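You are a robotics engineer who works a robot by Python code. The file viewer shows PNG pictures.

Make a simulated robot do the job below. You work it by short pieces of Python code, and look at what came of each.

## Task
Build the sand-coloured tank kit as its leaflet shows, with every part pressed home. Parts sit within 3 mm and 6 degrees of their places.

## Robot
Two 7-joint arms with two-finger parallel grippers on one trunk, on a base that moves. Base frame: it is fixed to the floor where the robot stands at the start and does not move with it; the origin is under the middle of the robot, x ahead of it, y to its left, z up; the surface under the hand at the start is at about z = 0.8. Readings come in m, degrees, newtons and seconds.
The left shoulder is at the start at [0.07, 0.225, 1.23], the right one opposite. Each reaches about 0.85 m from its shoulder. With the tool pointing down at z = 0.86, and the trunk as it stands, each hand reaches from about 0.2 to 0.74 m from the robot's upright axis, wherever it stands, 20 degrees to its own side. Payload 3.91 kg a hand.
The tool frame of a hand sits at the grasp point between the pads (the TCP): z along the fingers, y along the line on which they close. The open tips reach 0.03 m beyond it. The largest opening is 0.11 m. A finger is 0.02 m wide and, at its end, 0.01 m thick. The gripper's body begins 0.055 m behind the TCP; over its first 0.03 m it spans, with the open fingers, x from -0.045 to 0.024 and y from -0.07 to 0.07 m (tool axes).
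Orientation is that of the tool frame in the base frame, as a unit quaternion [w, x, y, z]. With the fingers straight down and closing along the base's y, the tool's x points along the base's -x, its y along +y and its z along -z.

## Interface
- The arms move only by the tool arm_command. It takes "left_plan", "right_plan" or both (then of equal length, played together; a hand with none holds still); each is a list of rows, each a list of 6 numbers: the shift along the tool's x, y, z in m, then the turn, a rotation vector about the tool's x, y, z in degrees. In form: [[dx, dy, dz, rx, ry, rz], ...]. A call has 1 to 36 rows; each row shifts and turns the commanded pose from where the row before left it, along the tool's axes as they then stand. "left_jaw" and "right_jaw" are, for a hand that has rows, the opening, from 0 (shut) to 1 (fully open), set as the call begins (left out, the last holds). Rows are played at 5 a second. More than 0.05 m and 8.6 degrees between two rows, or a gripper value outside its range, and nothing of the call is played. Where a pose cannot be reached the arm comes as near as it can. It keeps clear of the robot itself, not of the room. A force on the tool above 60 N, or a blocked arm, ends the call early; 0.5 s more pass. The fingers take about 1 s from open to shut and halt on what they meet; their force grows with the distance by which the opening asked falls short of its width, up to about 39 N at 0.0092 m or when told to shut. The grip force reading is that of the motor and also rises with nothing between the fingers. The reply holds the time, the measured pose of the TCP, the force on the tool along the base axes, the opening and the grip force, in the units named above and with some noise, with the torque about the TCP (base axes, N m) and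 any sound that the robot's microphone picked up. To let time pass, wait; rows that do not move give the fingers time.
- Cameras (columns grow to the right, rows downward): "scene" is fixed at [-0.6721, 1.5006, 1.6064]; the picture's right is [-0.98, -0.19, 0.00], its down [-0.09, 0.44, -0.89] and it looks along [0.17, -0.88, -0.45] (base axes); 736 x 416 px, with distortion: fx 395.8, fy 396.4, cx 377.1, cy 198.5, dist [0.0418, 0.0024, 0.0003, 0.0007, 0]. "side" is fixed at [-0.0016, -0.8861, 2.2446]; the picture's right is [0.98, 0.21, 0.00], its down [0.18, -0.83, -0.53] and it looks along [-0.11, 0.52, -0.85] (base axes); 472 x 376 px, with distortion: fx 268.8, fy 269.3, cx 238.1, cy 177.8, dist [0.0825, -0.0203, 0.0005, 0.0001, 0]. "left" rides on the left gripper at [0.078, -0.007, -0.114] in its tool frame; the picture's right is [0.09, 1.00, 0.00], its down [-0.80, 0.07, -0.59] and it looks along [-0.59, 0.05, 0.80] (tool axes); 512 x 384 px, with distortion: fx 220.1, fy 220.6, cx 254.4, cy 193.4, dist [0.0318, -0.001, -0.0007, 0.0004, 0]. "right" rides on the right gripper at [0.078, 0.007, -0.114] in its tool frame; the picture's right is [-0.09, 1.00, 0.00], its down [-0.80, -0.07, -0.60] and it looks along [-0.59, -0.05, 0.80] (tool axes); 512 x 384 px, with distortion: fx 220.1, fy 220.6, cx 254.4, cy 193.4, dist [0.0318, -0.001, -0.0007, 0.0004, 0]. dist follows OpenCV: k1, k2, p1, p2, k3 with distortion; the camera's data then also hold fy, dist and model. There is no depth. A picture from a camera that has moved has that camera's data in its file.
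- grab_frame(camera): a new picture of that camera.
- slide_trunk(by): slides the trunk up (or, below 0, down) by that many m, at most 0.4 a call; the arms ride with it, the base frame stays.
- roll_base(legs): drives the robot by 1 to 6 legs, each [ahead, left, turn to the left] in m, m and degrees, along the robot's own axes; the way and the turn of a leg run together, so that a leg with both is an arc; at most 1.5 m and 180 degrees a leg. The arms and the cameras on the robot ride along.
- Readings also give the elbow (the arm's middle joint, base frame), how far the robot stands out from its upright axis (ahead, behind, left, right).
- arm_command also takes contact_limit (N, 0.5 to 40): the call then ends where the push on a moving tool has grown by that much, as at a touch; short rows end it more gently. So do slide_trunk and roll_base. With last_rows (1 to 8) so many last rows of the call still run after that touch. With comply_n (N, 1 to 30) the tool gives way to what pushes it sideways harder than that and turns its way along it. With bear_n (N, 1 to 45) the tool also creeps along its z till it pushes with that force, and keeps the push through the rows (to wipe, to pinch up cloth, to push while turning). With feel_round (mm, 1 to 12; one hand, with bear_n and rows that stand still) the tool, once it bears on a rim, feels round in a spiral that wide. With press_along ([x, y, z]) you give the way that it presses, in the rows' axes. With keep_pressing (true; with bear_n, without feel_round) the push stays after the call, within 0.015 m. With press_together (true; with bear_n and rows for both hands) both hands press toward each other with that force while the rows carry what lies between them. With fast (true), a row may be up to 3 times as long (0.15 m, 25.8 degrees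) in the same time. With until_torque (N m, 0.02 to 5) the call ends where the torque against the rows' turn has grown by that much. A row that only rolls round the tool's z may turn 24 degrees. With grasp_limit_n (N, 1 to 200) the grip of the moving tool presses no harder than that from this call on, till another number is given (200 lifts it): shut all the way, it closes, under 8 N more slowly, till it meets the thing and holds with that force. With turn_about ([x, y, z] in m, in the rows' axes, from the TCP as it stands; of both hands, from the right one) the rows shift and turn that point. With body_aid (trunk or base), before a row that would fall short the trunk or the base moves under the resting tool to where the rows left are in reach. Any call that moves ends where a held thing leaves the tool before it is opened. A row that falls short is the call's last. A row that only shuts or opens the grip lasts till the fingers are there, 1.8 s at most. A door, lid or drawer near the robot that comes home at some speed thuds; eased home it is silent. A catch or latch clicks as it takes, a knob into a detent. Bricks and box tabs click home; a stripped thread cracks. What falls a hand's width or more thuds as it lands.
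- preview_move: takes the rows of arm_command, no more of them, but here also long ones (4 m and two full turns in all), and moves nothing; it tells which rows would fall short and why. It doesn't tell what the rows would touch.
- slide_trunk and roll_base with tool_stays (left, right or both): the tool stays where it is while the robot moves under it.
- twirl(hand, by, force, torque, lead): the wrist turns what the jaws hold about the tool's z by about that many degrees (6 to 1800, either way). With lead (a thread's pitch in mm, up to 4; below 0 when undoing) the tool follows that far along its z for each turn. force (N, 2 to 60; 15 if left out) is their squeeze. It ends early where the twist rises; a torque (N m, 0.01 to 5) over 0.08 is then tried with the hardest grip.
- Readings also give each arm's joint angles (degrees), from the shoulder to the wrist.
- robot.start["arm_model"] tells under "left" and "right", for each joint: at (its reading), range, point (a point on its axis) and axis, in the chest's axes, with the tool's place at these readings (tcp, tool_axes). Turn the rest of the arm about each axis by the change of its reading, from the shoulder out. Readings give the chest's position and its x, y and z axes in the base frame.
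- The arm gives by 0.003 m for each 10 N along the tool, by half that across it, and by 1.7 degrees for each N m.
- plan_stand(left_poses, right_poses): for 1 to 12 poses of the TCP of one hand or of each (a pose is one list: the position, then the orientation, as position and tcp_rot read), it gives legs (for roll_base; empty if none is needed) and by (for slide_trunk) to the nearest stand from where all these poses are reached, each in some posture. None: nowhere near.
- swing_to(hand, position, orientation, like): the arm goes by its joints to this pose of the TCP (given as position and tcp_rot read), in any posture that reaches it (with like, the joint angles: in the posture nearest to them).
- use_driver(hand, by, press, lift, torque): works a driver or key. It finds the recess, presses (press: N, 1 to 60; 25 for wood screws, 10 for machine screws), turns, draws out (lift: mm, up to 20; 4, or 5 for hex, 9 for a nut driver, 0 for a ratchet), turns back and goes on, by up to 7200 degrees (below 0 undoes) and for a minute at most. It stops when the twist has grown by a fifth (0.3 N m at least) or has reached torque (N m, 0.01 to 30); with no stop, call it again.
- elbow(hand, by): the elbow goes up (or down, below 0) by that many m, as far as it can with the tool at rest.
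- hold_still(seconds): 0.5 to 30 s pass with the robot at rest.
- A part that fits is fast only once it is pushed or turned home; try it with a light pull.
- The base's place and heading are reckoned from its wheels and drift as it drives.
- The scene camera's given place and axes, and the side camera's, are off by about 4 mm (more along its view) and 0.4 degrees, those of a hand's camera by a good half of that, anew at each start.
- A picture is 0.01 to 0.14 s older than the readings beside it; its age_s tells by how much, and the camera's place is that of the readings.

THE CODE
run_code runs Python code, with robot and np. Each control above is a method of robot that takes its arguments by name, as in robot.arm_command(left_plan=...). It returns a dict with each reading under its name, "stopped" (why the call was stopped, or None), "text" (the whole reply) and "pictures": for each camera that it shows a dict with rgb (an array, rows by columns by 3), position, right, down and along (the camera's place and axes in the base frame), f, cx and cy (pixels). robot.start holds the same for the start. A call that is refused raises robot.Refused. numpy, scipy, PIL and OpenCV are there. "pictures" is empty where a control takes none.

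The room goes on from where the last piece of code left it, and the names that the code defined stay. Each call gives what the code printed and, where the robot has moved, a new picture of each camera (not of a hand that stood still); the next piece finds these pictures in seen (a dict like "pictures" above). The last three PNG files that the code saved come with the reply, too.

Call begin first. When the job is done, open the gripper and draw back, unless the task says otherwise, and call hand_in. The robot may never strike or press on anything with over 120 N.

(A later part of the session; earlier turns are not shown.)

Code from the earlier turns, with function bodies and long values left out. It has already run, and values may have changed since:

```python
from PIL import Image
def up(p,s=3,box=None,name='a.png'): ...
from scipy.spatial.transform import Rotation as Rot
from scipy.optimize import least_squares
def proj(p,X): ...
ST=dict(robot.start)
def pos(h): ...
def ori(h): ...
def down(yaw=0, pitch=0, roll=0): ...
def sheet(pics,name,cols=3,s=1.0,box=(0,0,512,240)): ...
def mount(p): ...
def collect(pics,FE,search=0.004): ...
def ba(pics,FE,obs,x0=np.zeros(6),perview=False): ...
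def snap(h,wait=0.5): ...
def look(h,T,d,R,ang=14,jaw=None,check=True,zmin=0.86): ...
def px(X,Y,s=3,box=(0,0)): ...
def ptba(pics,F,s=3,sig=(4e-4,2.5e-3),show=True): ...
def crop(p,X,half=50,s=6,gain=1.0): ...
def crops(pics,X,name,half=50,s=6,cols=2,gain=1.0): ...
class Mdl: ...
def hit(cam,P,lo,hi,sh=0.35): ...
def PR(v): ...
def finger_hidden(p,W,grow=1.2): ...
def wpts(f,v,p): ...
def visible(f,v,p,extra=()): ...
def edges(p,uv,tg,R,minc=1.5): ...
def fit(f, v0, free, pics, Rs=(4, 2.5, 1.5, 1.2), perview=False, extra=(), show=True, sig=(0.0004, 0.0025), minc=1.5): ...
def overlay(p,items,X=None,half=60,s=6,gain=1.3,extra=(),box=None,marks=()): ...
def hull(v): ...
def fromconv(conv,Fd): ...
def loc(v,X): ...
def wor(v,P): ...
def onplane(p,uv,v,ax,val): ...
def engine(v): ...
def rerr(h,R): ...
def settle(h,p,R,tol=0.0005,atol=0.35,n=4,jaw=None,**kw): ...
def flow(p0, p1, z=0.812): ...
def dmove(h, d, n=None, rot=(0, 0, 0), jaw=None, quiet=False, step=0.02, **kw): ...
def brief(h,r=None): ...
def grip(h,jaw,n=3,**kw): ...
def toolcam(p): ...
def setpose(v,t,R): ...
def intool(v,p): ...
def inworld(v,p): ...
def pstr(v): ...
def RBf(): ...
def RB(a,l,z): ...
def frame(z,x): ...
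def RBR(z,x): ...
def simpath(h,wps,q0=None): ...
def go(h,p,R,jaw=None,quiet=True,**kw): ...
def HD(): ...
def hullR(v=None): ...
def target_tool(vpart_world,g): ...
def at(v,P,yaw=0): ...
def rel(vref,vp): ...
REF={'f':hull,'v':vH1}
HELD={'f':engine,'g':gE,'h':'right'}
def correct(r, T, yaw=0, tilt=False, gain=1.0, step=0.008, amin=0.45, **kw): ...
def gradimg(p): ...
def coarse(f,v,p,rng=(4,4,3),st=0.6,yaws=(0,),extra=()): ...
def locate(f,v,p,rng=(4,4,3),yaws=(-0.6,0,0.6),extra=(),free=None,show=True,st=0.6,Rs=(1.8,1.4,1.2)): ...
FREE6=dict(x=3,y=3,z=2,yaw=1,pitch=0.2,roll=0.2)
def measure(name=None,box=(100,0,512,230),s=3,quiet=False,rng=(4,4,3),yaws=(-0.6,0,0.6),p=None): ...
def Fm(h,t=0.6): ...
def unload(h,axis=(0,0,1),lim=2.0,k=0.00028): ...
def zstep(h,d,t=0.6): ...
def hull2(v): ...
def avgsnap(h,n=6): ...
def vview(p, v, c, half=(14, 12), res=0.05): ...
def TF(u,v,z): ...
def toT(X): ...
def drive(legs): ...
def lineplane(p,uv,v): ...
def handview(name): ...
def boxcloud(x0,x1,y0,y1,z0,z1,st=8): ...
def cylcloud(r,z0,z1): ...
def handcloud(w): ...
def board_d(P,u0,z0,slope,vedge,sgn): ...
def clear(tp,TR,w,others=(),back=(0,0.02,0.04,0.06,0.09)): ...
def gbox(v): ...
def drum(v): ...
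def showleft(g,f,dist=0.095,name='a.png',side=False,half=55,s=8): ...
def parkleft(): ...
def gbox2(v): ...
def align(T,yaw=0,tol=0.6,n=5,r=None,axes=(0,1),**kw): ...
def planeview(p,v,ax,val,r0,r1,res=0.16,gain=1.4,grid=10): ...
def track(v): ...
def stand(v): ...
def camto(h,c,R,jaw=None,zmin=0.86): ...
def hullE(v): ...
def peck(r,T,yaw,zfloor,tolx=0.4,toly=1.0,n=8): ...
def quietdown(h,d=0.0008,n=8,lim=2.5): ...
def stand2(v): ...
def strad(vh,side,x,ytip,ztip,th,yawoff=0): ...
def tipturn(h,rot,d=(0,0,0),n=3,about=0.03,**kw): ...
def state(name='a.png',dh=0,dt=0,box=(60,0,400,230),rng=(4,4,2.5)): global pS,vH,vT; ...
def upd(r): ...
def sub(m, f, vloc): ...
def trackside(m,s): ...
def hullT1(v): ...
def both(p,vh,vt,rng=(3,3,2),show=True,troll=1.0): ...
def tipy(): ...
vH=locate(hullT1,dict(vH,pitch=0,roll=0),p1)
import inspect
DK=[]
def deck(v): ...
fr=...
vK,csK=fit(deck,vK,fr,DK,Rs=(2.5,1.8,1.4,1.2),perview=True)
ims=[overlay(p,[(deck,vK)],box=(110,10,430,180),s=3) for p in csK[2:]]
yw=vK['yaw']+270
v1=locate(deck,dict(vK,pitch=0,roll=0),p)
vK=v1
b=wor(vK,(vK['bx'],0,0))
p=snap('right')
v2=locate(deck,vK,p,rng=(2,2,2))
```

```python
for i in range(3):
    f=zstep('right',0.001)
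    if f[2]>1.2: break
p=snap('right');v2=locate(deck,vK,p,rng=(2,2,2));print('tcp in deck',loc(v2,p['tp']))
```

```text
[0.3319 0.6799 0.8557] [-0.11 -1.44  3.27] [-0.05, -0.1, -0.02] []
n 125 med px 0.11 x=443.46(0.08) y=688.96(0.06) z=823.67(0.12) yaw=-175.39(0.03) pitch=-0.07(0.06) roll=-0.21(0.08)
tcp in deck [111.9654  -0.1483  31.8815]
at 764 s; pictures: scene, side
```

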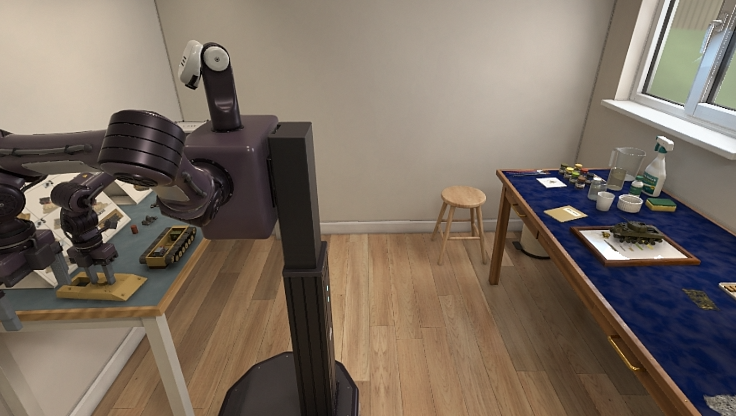

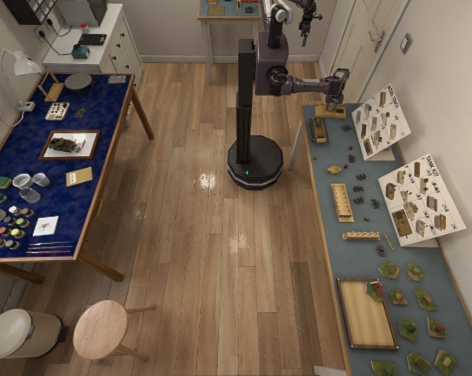

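```python
dmove('right',[0,0,0.0011],2,quiet=True);print(Fm('right'))
grip('right',0.0,3,grasp_limit_n=36);print(Fm('right'))
p=snap('right');v2=locate(deck,v2,p,rng=(2,2,2));gK=intool(v2,p);print(pstr(gK))
dmove('right',[0,0,0.03],5);print(Fm('right'),ST['right_moment'])
p=snap('right');v3=locate(deck,inworld(gK,p),p,rng=(2,2,2));gK=intool(v3,p);print(pstr(gK))
Image.fromarray(overlay(p,[(deck,v3)],box=(60,0,460,230),s=3)).save('a.png')
```

```text
[ 0.95 -0.04  1.86]
right p=[0.3329 0.6784 0.8548] z=[-0.001 -0.001 -1.   ] yaw=94.6 F=[-0.1, 0.4, 1.8] M=[0.01, -0.02, 0.03] w=0.0287 gf=38.3
[-0.61  0.25  2.26]
n 125 med px 0.10 x=444.07(0.08) y=687.97(0.06) z=822.43(0.13) yaw=-175.21(0.03) pitch=-0.12(0.06) roll=-0.05(0.08)
x=-0.74 y=-112.32 z=32.07 yaw=89.87 pitch=0.08 roll=179.77
right p=[0.332  0.678  0.8858] z=[-0.001 -0.001 -1.   ] yaw=94.6 F=[0.3, 0.1, -0.6] M=[0.0, 0.0, -0.03] w=0.0287 gf=39.1
[-0.05  0.03 -0.81] [0.01, -0.01, 0.01]
n 121 med px 0.13 x=443.98(0.09) y=687.73(0.07) z=853.60(0.13) yaw=-175.26(0.03) pitch=-0.16(0.07) roll=-0.04(0.09)
x=-0.74 y=-112.33 z=32.07 yaw=89.86 pitch=0.10 roll=179.78
at 770 s; pictures: scene, right, side, a.png
```

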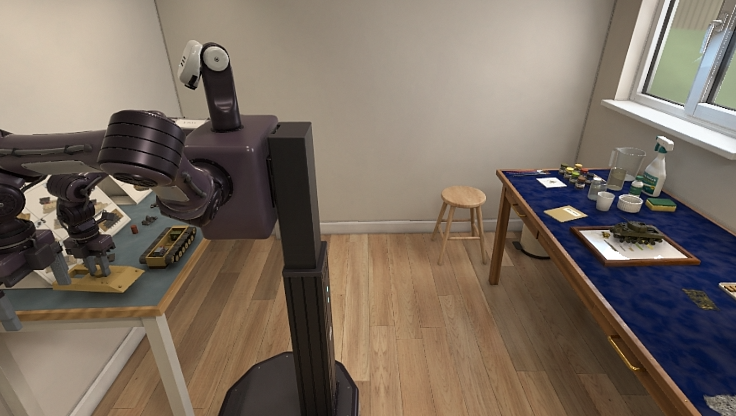

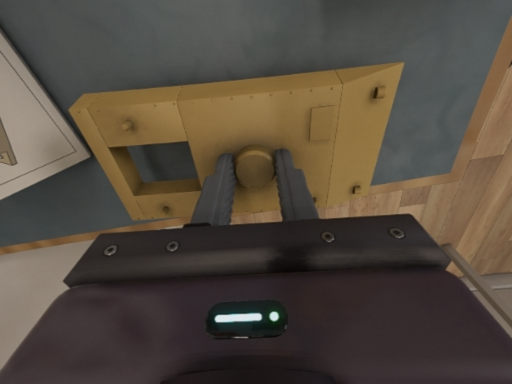

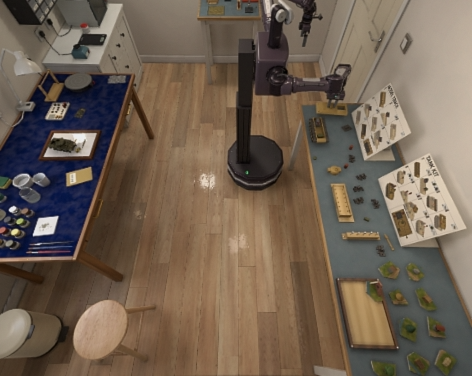

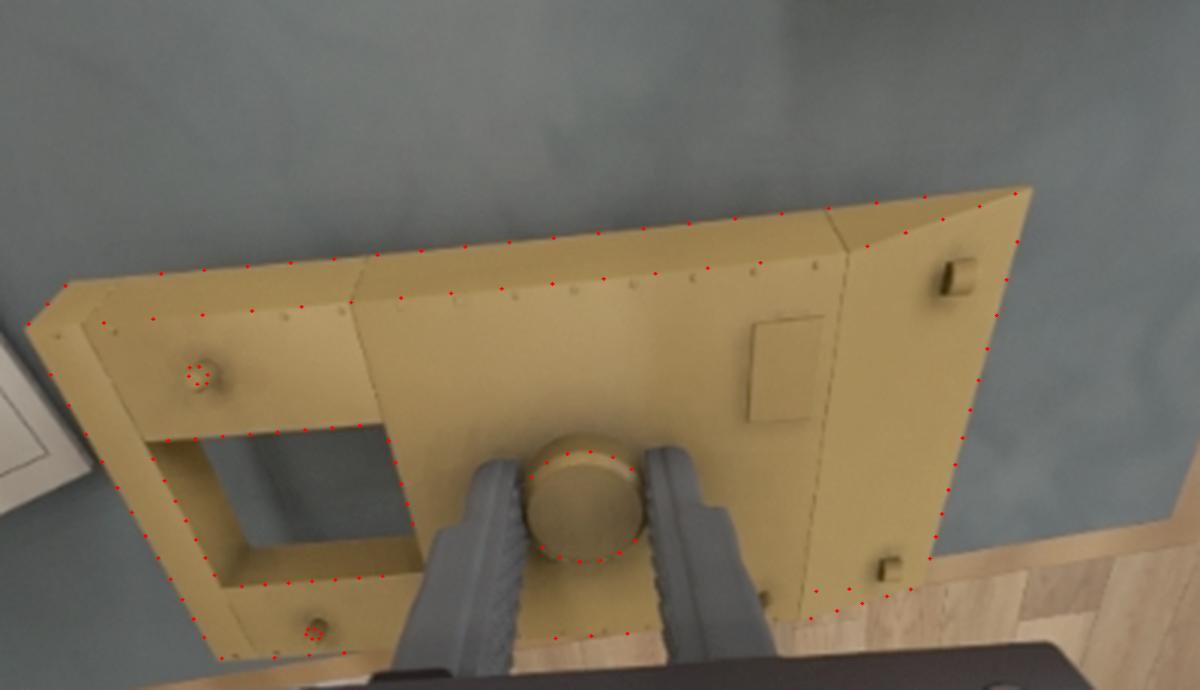

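```python
go('right',pos('right')+[0,0,0.13],ori('right'))
go('right',RB(0.44,-0.03,1.08),down(191))
pl,pr,vw=showleft(gK,deck,dist=0.135)
v3=locate(deck,vw,pr,rng=(2,2,2));print(pstr(intool(v3,pr)))
up(pl,2.6,None,'a.png')
```

```text
n 124 med px 0.18 x=264.71(0.06) y=659.06(0.07) z=1193.26(0.05) yaw=34.49(0.23) pitch=89.47(0.03) roll=113.74(0.20)
x=-0.90 y=-112.29 z=32.51 yaw=89.86 pitch=0.10 roll=179.79
at 783 s; pictures: scene, right, left, side, a.png
```

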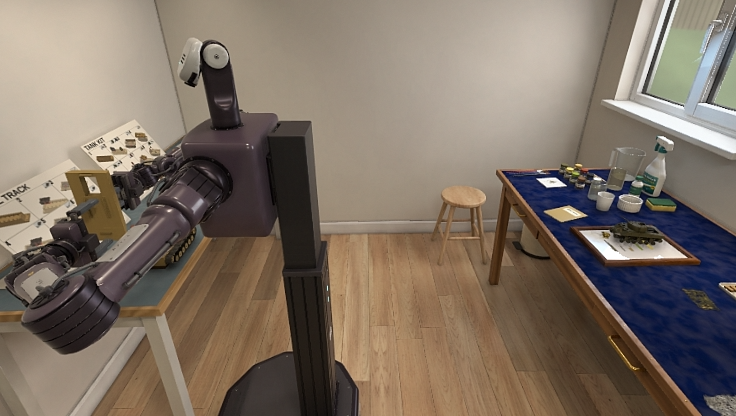

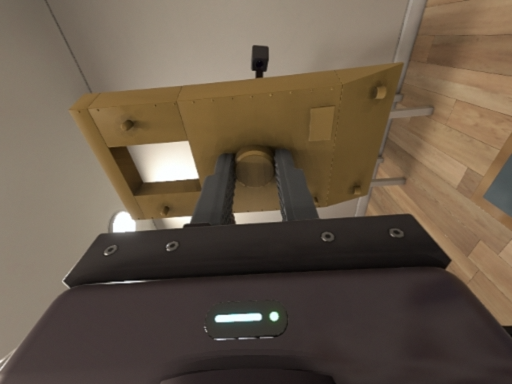

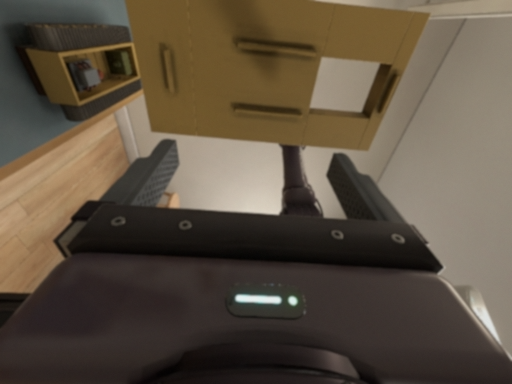

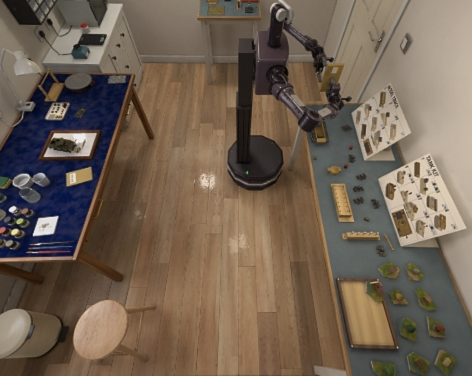

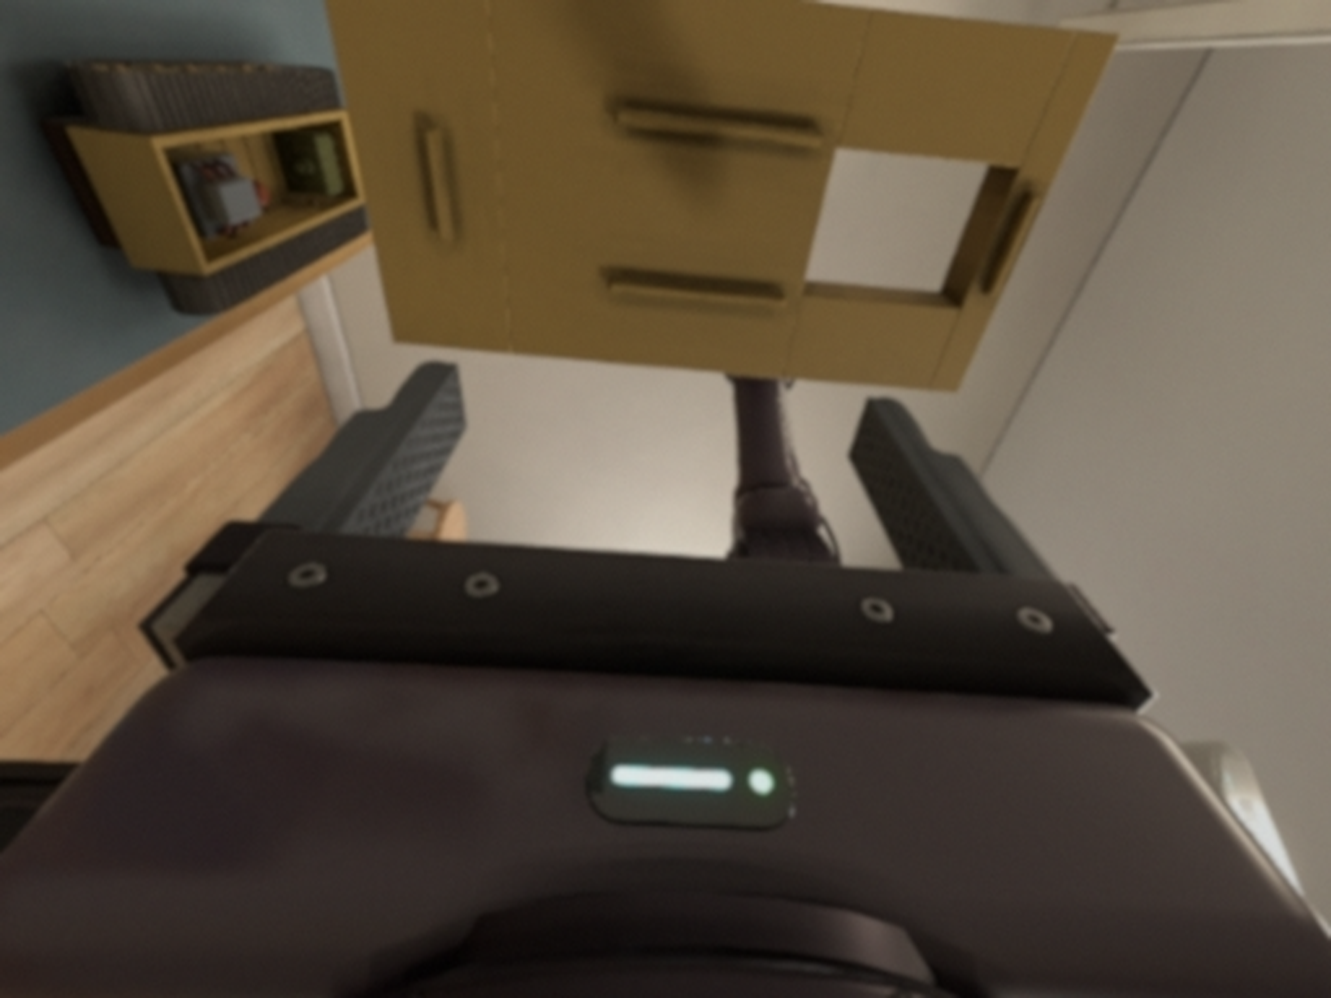

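```python
pl2=avgsnap('left',5)
H_=vK['H']
obs=[((210,-52,-H_),(393,341)),((0,-52,-H_),(958,391)),((0,52,-H_),(1117,37)),((68,21,-H_),(835,149)),((68,-21,-H_),(804,293)),((12,21,-H_),(1018,169)),((12,-21,-H_),(961,307)),((168,-52,-H_),(513,351)),((68,52,-H_),(872,12))]
print([np.round((proj(pl2,wor(vw,P))+0.5)*2.6-0.5) for P,_ in obs])
def rs(z):
    t,R=PR(vw);v=setpose(vw,t+z[:3]*1e-3,Rot.from_rotvec(np.radians(z[3:])).as_matrix()@R)
    return v,np.concatenate([proj(pl2,wor(v,P))-px(*uv,2.6) for P,uv in obs])
s=least_squares(lambda z:rs(z)[1],np.zeros(6));vU,e=rs(s.x);print(s.x,np.abs(e).max())
a=planeview(pl2,vU,2,-H_,(-5,215),(-56,56),res=0.18,gain=1.5)
b_=planeview(pl2,vU,2,-H_-4,(-5,215),(-56,56),res=0.18,gain=1.5)
Image.fromarray(np.vstack([a,b_])).save('a.png')
print(loc(vU,pl2['position']))
parkleft()
```

```text
[array([389., 361.]), array([954., 411.]), array([1118.,   58.]), array([832., 170.]), array([798., 313.]), array([1016.,  188.]), array([957., 327.]), array([508., 372.]), array([866.,  32.])]
[ 5.4156 -5.9656  1.5678  0.4724 -0.2116 -1.1025] 1.0767712221984462
[ 124.4631   30.1784 -223.0829]
at 789 s; pictures: scene, left, side, a.png
```

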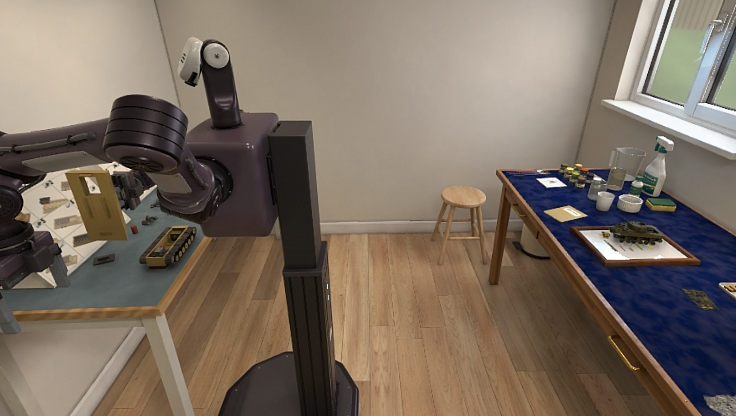

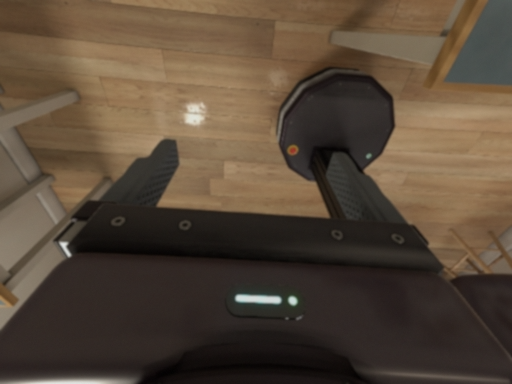

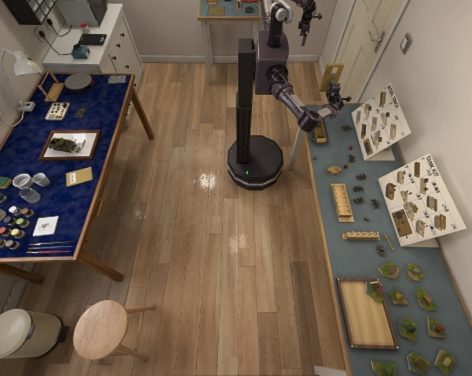

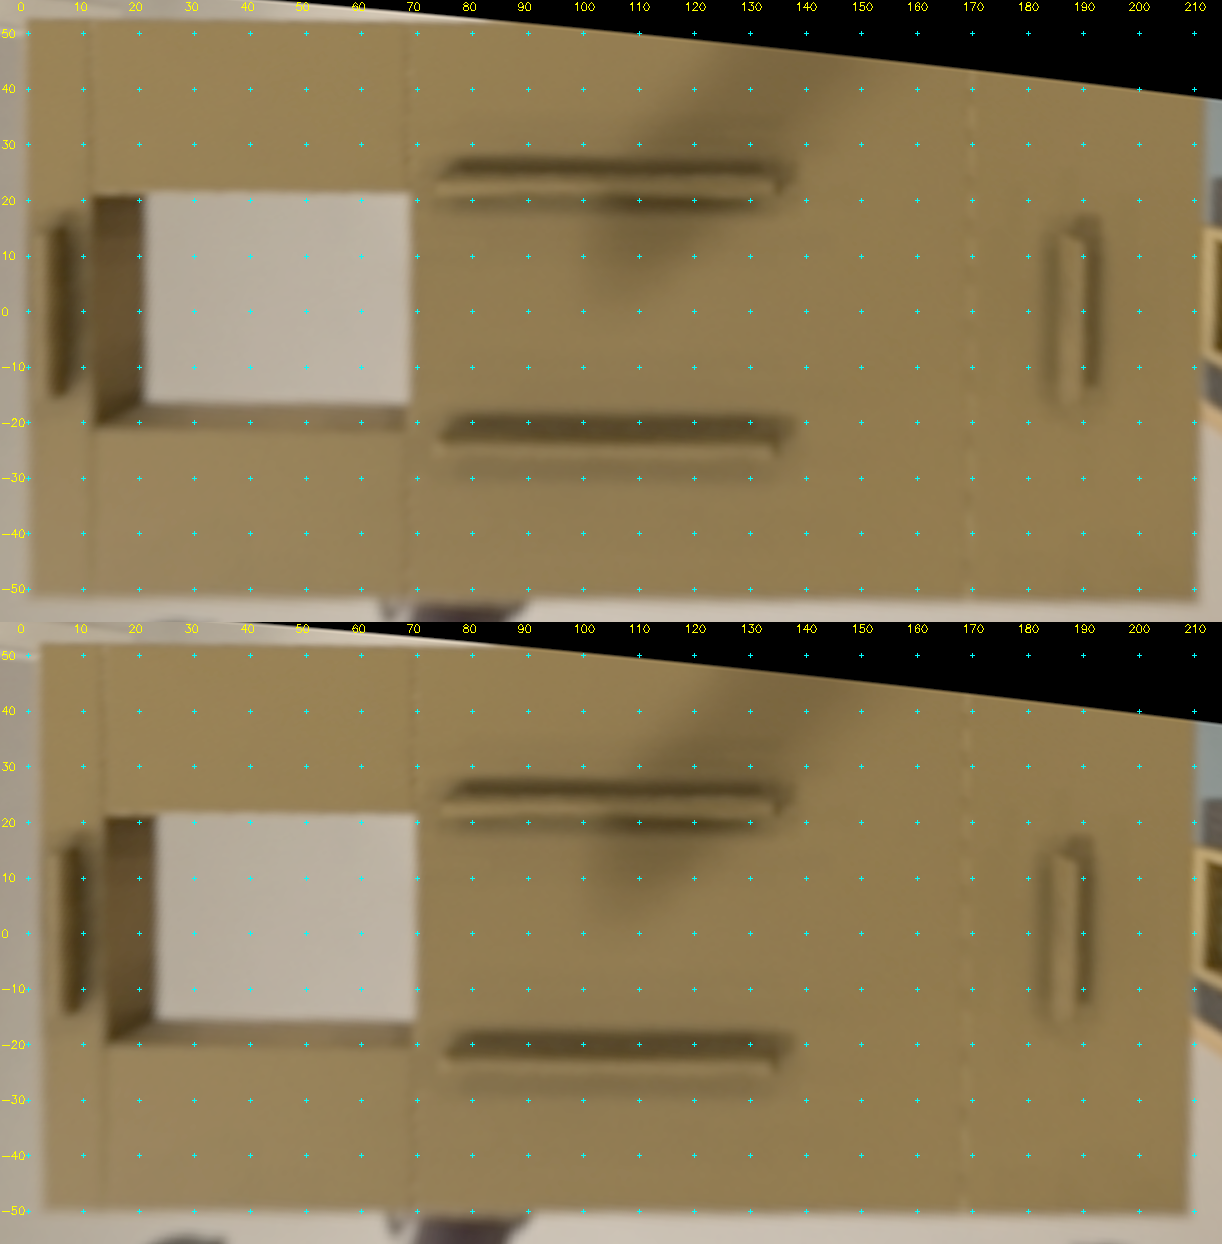

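```python
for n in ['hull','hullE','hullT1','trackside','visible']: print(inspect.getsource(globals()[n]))
print(vH,FREE6)
go('right',RB(0.44,-0.05,1.08),down(191))
p=snap('right');v3=locate(deck,inworld(gK,p),p,rng=(2,2,2));gK=intool(v3,p);print(pstr(gK))
tp,TR=target_tool(at(vH,(0,-75,19.6+70)),gK)
go('right',tp,TR)
p=snap('right')
Image.fromarray(overlay(p,[(hullT1,vH),(deck,inworld(gK,p))],box=(60,0,460,230),s=3)).save('a.png')
```

```text
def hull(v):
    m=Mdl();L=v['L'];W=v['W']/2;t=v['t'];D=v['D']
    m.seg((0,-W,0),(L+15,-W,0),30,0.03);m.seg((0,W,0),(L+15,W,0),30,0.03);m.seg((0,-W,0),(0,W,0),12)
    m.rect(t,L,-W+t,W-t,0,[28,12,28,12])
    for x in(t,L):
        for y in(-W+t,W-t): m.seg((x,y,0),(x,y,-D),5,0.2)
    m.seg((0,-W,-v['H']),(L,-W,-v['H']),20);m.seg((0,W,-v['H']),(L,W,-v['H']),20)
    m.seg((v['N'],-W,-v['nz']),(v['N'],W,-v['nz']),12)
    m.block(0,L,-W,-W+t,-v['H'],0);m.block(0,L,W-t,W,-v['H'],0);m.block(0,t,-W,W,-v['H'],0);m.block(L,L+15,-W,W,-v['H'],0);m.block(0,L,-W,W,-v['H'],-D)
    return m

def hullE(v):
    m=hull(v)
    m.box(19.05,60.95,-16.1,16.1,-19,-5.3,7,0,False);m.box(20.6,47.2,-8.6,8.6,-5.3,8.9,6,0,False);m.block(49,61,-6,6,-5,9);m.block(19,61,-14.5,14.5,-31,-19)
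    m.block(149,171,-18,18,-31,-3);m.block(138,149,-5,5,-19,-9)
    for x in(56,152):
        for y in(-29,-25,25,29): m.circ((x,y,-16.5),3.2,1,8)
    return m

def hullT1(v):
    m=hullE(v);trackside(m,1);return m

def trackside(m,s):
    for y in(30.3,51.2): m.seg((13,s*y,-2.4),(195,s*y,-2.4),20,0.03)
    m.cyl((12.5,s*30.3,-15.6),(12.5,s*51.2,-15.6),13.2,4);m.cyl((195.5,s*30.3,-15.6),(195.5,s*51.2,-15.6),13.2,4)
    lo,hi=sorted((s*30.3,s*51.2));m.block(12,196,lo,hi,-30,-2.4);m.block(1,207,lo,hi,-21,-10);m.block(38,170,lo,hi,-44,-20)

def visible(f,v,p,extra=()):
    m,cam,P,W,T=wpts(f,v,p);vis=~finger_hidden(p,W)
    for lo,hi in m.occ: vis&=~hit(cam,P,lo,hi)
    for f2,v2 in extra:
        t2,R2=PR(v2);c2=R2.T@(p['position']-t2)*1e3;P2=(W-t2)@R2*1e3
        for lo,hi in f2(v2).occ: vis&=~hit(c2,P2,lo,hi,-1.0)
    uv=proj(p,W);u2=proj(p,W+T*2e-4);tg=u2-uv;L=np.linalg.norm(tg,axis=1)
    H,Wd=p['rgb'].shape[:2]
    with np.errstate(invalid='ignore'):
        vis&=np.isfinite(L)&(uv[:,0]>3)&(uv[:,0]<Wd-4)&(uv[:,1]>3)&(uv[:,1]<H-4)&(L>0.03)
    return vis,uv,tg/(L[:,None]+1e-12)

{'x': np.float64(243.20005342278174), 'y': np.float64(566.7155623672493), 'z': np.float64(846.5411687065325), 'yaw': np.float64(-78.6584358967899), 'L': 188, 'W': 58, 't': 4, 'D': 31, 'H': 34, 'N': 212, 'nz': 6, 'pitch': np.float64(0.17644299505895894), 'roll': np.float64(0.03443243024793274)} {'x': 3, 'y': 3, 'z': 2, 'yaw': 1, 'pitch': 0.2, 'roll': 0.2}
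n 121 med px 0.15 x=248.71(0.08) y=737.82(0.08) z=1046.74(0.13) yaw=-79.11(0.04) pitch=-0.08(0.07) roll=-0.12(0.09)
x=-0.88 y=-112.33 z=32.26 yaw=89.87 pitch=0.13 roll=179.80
at 796 s; pictures: scene, right, side, a.png
```

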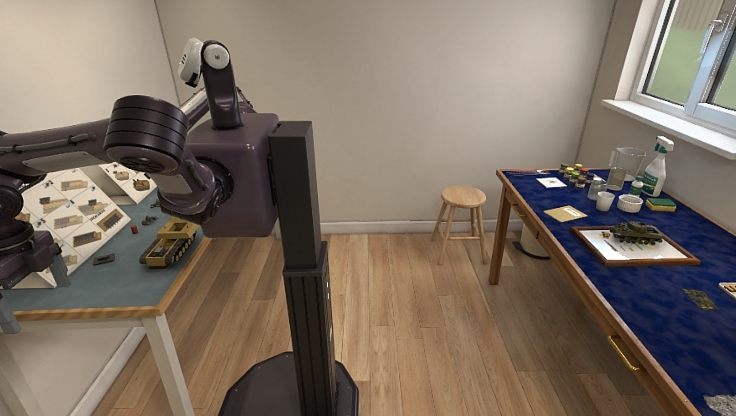

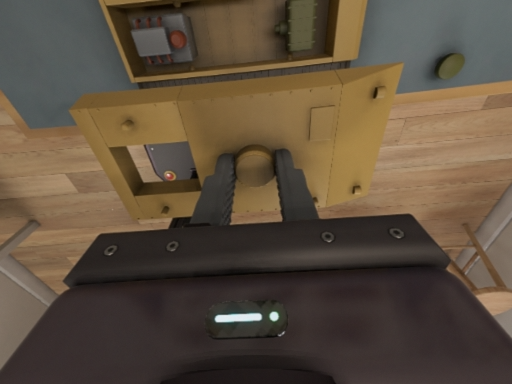

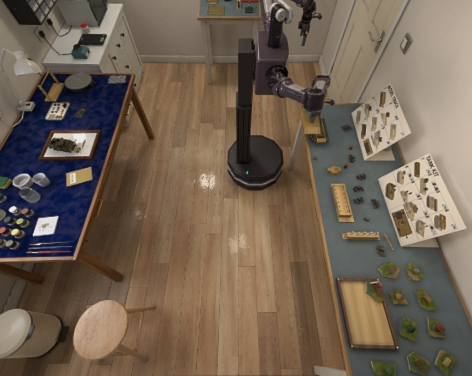

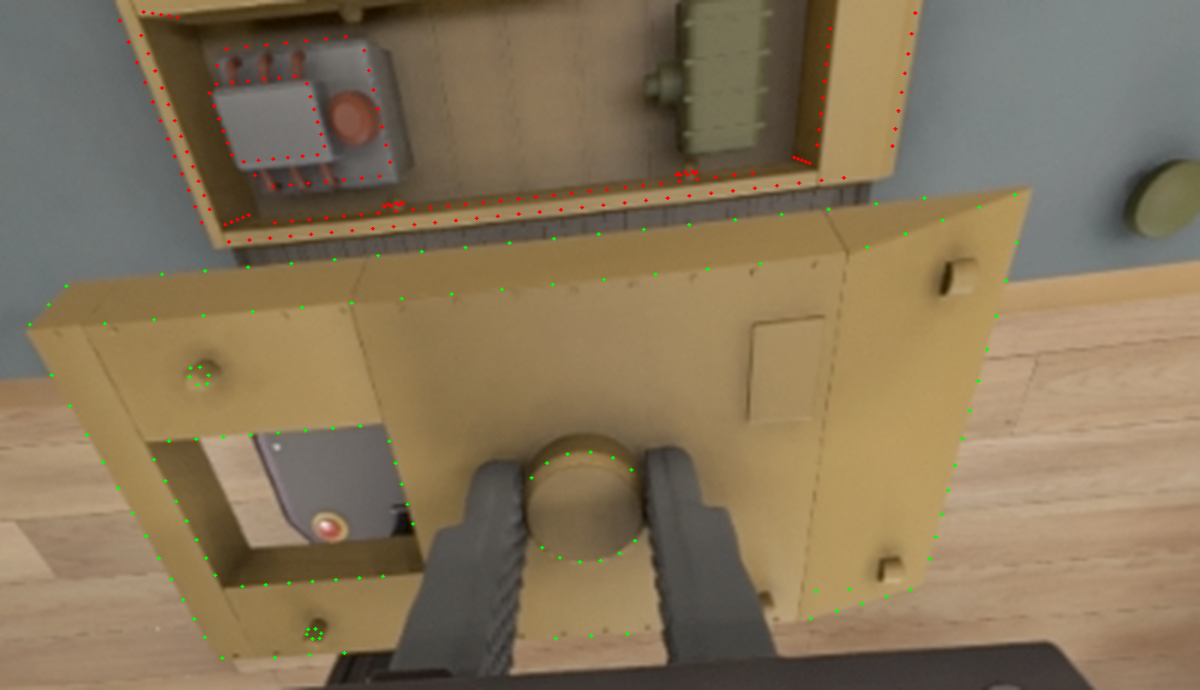

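```python
def hullT2(v):
    m=hullE(v);trackside(m,1);trackside(m,-1);return m
HELD.update(f=deck,g=gK,h='right');REF.update(f=hullT2,v=vH,z=vH['z'])
r=measure(rng=(5,5,3));print(pstr(REF['v']))
correct(r,(0,-58,19.6+65),0,tilt=True)
r=measure('a.png',box=(60,0,460,230),rng=(3,3,3));print(pstr(REF['v']));vH1=dict(REF['v'])
correct(r,(0,-45,19.6+30),0)
r=measure('b.png',box=(60,0,460,230),rng=(3,3,3));print(pstr(REF['v']));vH2=dict(REF['v'])
```

```text
n 192 med px 0.15 x=241.98(0.07) y=565.32(0.09) z=847.09(0.22) yaw=-78.66(0.03) pitch=0.18(0.12) roll=-0.11(0.15)
  part in ref: x=0.93 y=-75.15 z=89.96 yaw=-0.08 pitch=-0.17 roll=-0.36 F [0.0, 0.4, -1.1]
x=241.98 y=565.32 z=847.09 yaw=-78.66 pitch=0.18 roll=-0.11
n 186 med px 0.14 x=241.12(0.05) y=565.42(0.10) z=846.59(0.23) yaw=-78.64(0.03) pitch=0.11(0.13) roll=0.49(0.14)
  part in ref: x=-1.30 y=-57.82 z=85.01 yaw=0.40 pitch=0.36 roll=-0.39 F [-1.0, -0.4, -0.4]
x=241.12 y=565.42 z=846.59 yaw=-78.64 pitch=0.11 roll=0.49
n 181 med px 0.15 x=242.54(0.05) y=565.31(0.13) z=847.70(0.25) yaw=-78.65(0.02) pitch=-0.06(0.14) roll=-0.77(0.10)
  part in ref: x=0.14 y=-45.58 z=49.45 yaw=0.41 pitch=0.50 roll=0.87 F [-0.3, -0.6, -0.1]
x=242.54 y=565.31 z=847.70 yaw=-78.65 pitch=-0.06 roll=-0.77
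at 800 s; pictures: scene, right, side, a.png, b.png
```

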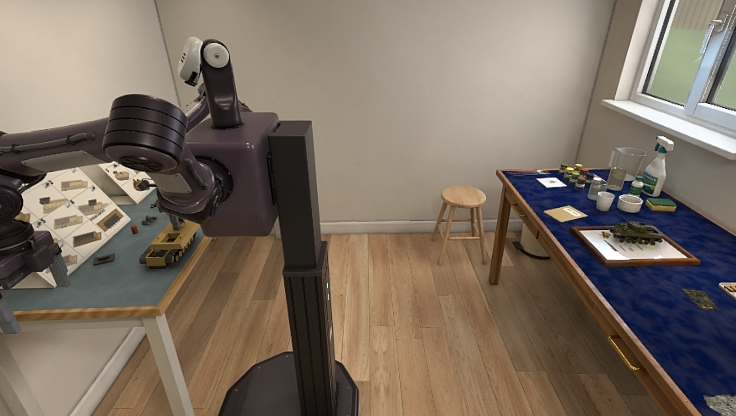

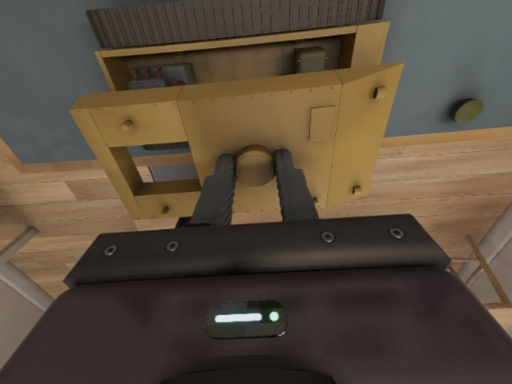

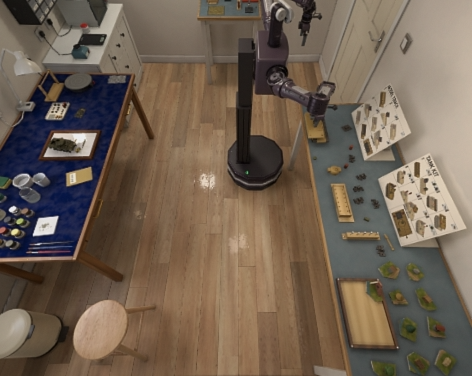

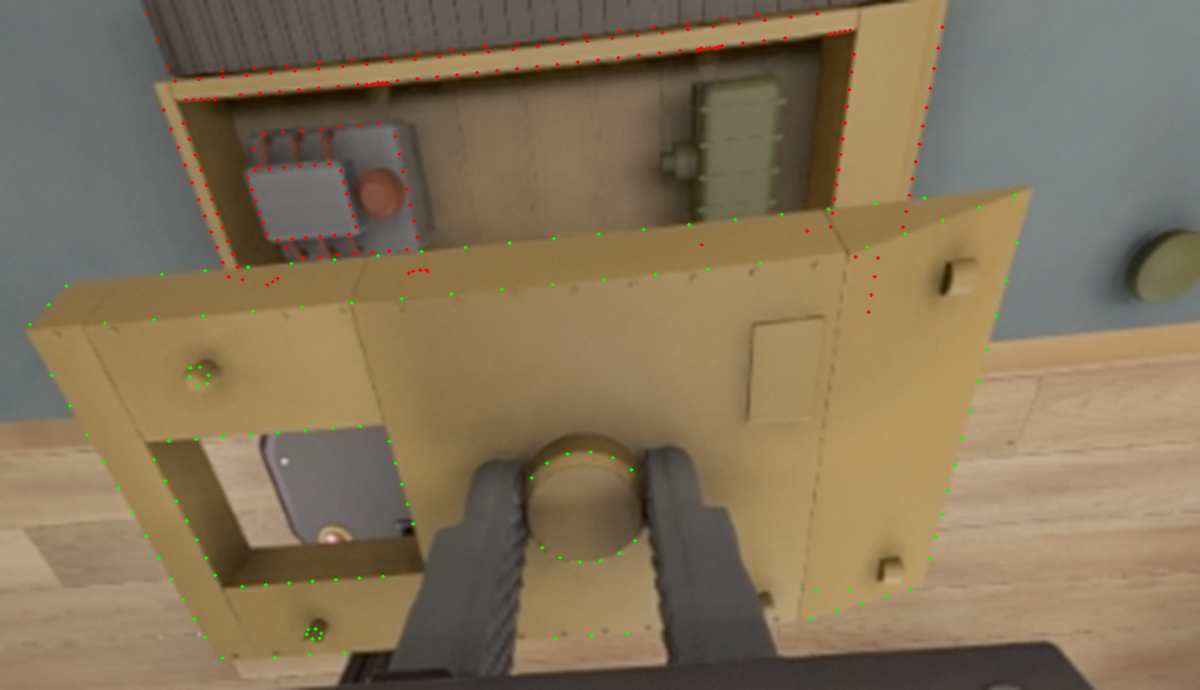

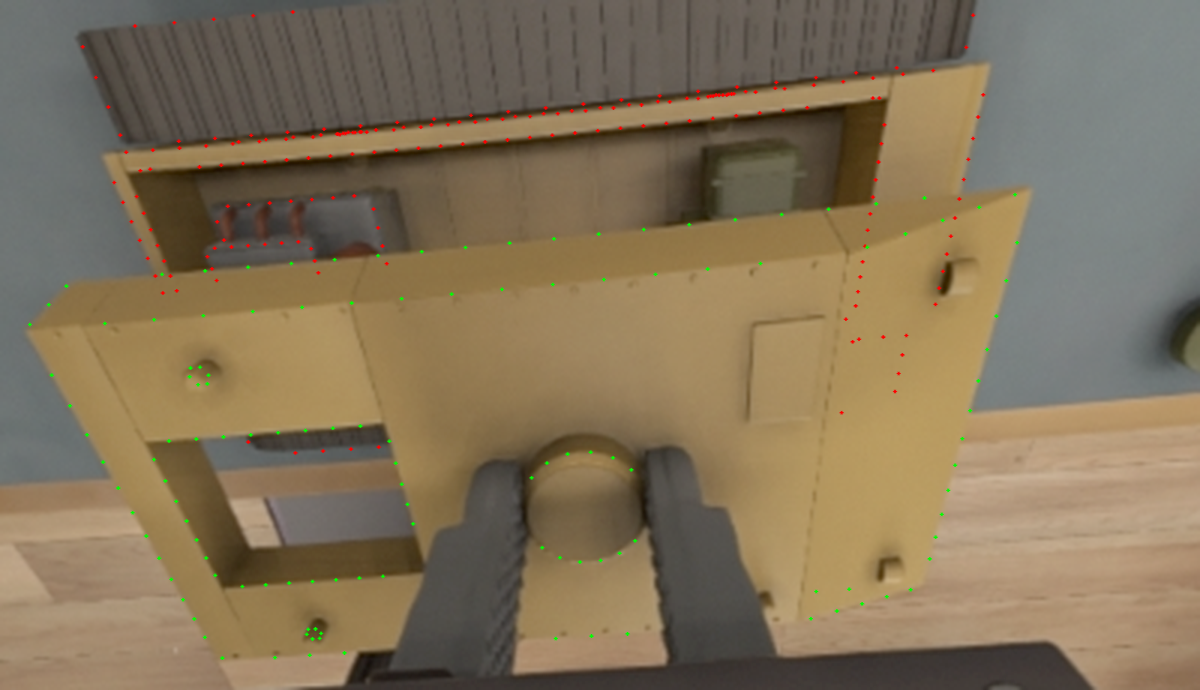

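```python
_deck0=deck
def deckO(v):
    m=_deck0(v);H=v['H']
    m.block(68.3,209.5,-51.5,51.5,-H,-H+1.2);m.block(0.3,11.7,-51.5,51.5,-H,-H+1.2)
    m.block(0.3,69,21.3,51.5,-H,-H+1.2);m.block(0.3,69,-51.5,-21.3,-H,-H+1.2)
    m.block(168,188,-48,48,-H,-10)
    return m
HELD.update(f=deckO)
vHm=dict(vH,x=242.0,y=565.35,z=847.0,yaw=-78.65,pitch=0,roll=0);REF.update(v=vHm,z=847.0)
FREE6_old=dict(FREE6);FREE6.update(z=0.7,pitch=0.1,roll=0.1)
tp,TR=target_tool(at(vHm,(0,0,19.6+22)),gK)
go('right',tp,TR)
r=measure('a.png',box=(60,0,460,230),rng=(2.5,2.5,0.1));print(pstr(REF['v']))
print(pstr(rel(vHm,inworld(gK,REF['p']))))
```

```text
n 80 med px 0.22 x=242.90(0.13) y=566.29(0.10) z=846.68(0.20) yaw=-78.57(0.06) pitch=-0.01(0.09) roll=0.03(0.10)
  part in ref: x=-1.45 y=0.44 z=41.13 yaw=-0.05 pitch=-0.13 roll=-0.10 F [-0.2, 0.5, -0.9]
x=242.90 y=566.29 z=846.68 yaw=-78.57 pitch=-0.01 roll=0.03
x=-2.21 y=1.48 z=40.81 yaw=0.03 pitch=-0.14 roll=-0.07
at 801 s; pictures: scene, right, side, a.png
```

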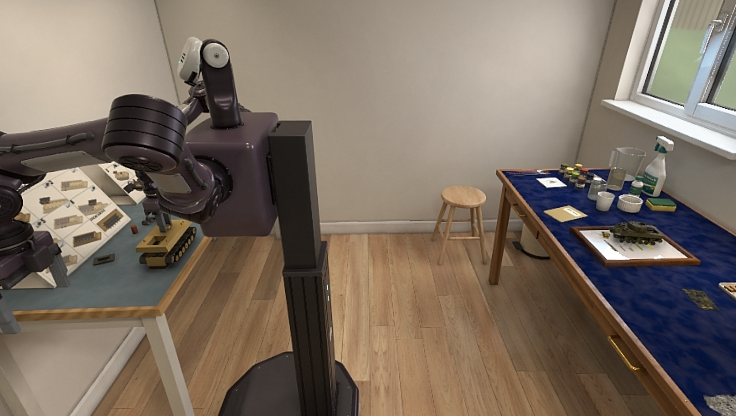

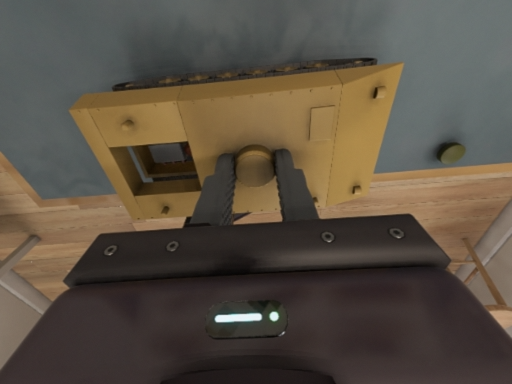

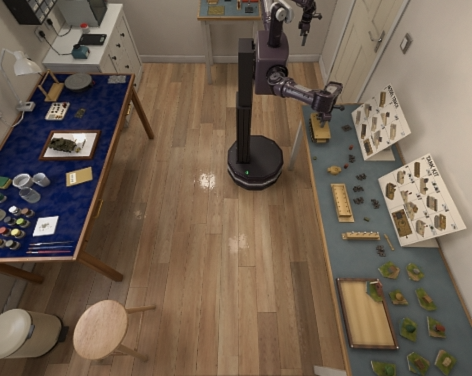

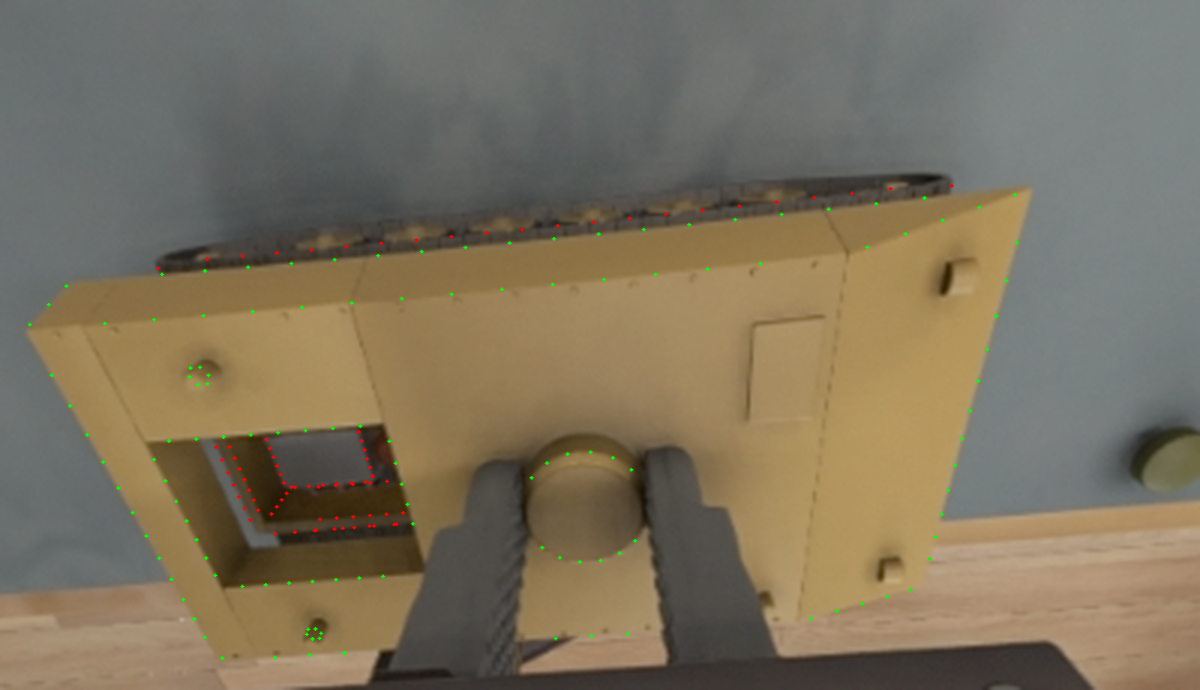

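```python
correct(r,(0,0,19.6+9),0)
r=measure(rng=(2,2,0.1))
for i in range(4):
    if np.hypot(r['x'],r['y'])<0.55: break
    correct(r,(0,0,19.6+9),0,gain=0.8);r=measure(rng=(1.8,1.8,0.1))
r=measure('a.png',box=(60,0,460,230),rng=(1.5,1.5,0.1))
```

```text
n 37 med px 0.15 x=242.30(0.23) y=565.05(0.19) z=846.98(0.36) yaw=-78.89(0.32) pitch=0.02(0.10) roll=0.01(0.10)
  part in ref: x=0.02 y=-0.34 z=26.68 yaw=0.29 pitch=-0.24 roll=-0.12 F [0.8, 0.9, -0.7]
n 42 med px 0.18 x=242.53(0.22) y=565.18(0.17) z=846.94(0.34) yaw=-79.34(0.14) pitch=0.02(0.10) roll=0.01(0.10)
  part in ref: x=0.02 y=-0.59 z=26.71 yaw=0.74 pitch=-0.24 roll=-0.11 F [0.3, -0.4, -1.0]
at 803 s; pictures: scene, right, side, a.png
```

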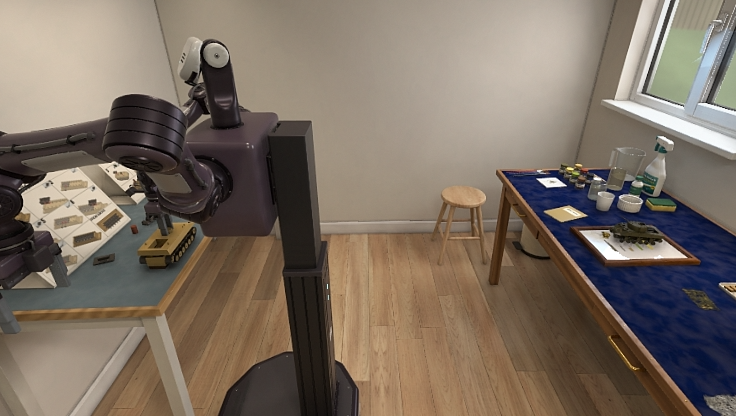

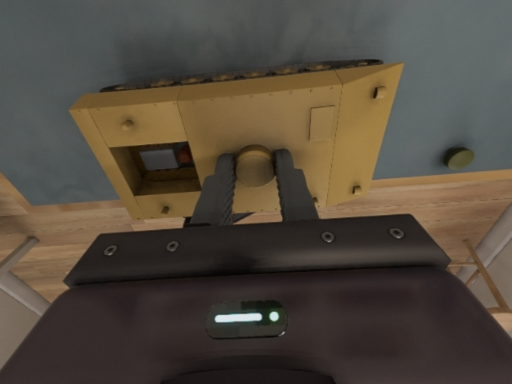

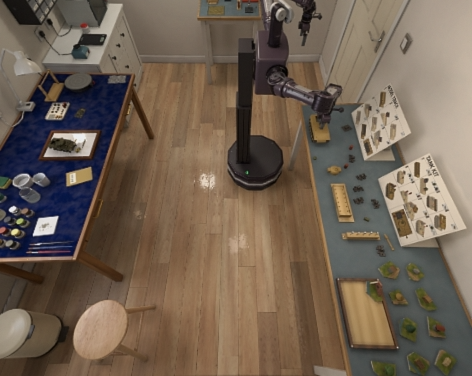

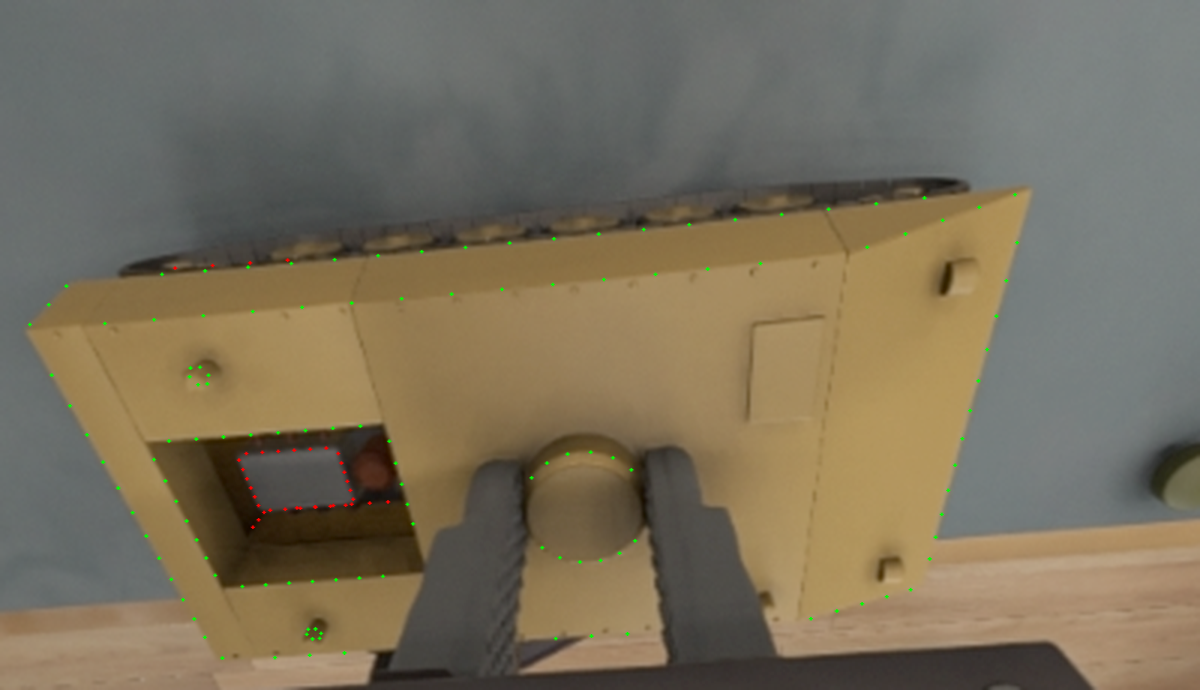

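```python
z0=pos('right')[2];zseat=z0-(r['z']-19.6)*1e-3;print('expected seat z',zseat)
dmove('right',[0,0,-0.011],10,contact_limit=4)
print(pos('right'),(pos('right')[2]-zseat)*1e3,Fm('right'),ST['right_moment'])
FREE6.update(yaw=0.15)
REF['v']=dict(REF['v'],yaw=-78.65)
r=measure('a.png',box=(60,0,460,230),rng=(1.5,1.5,0.1),yaws=(0,))
```

```text
expected seat z 0.8989863528129075
   >> heard: snap
right p=[0.2657 0.4555 0.8997] z=[ 0.002  0.    -1.   ] yaw=191.3 F=[0.3, 1.0, -2.9] M=[0.06, 0.0, 0.0] w=0.0287 gf=39.4 | heard: snap / stopped in row 10 (right hand): the force on the tool changed by as much as was asked; the commanded pose now lies on the row's line, as far along as the tool got
[0.2657 0.4555 0.8997] 0.7136471870925476 [ 0.07  0.18 -1.64] [0.02, -0.02, 0.02]
n 34 med px 0.26 x=242.77(0.40) y=565.38(0.32) z=847.64(0.61) yaw=-78.61(0.14) pitch=0.02(0.10) roll=-0.02(0.10)
  part in ref: x=0.17 y=0.25 z=20.01 yaw=0.00 pitch=-0.04 roll=-0.07 F [-0.2, 0.3, -1.5]
at 807 s; pictures: scene, right, side, a.png
```

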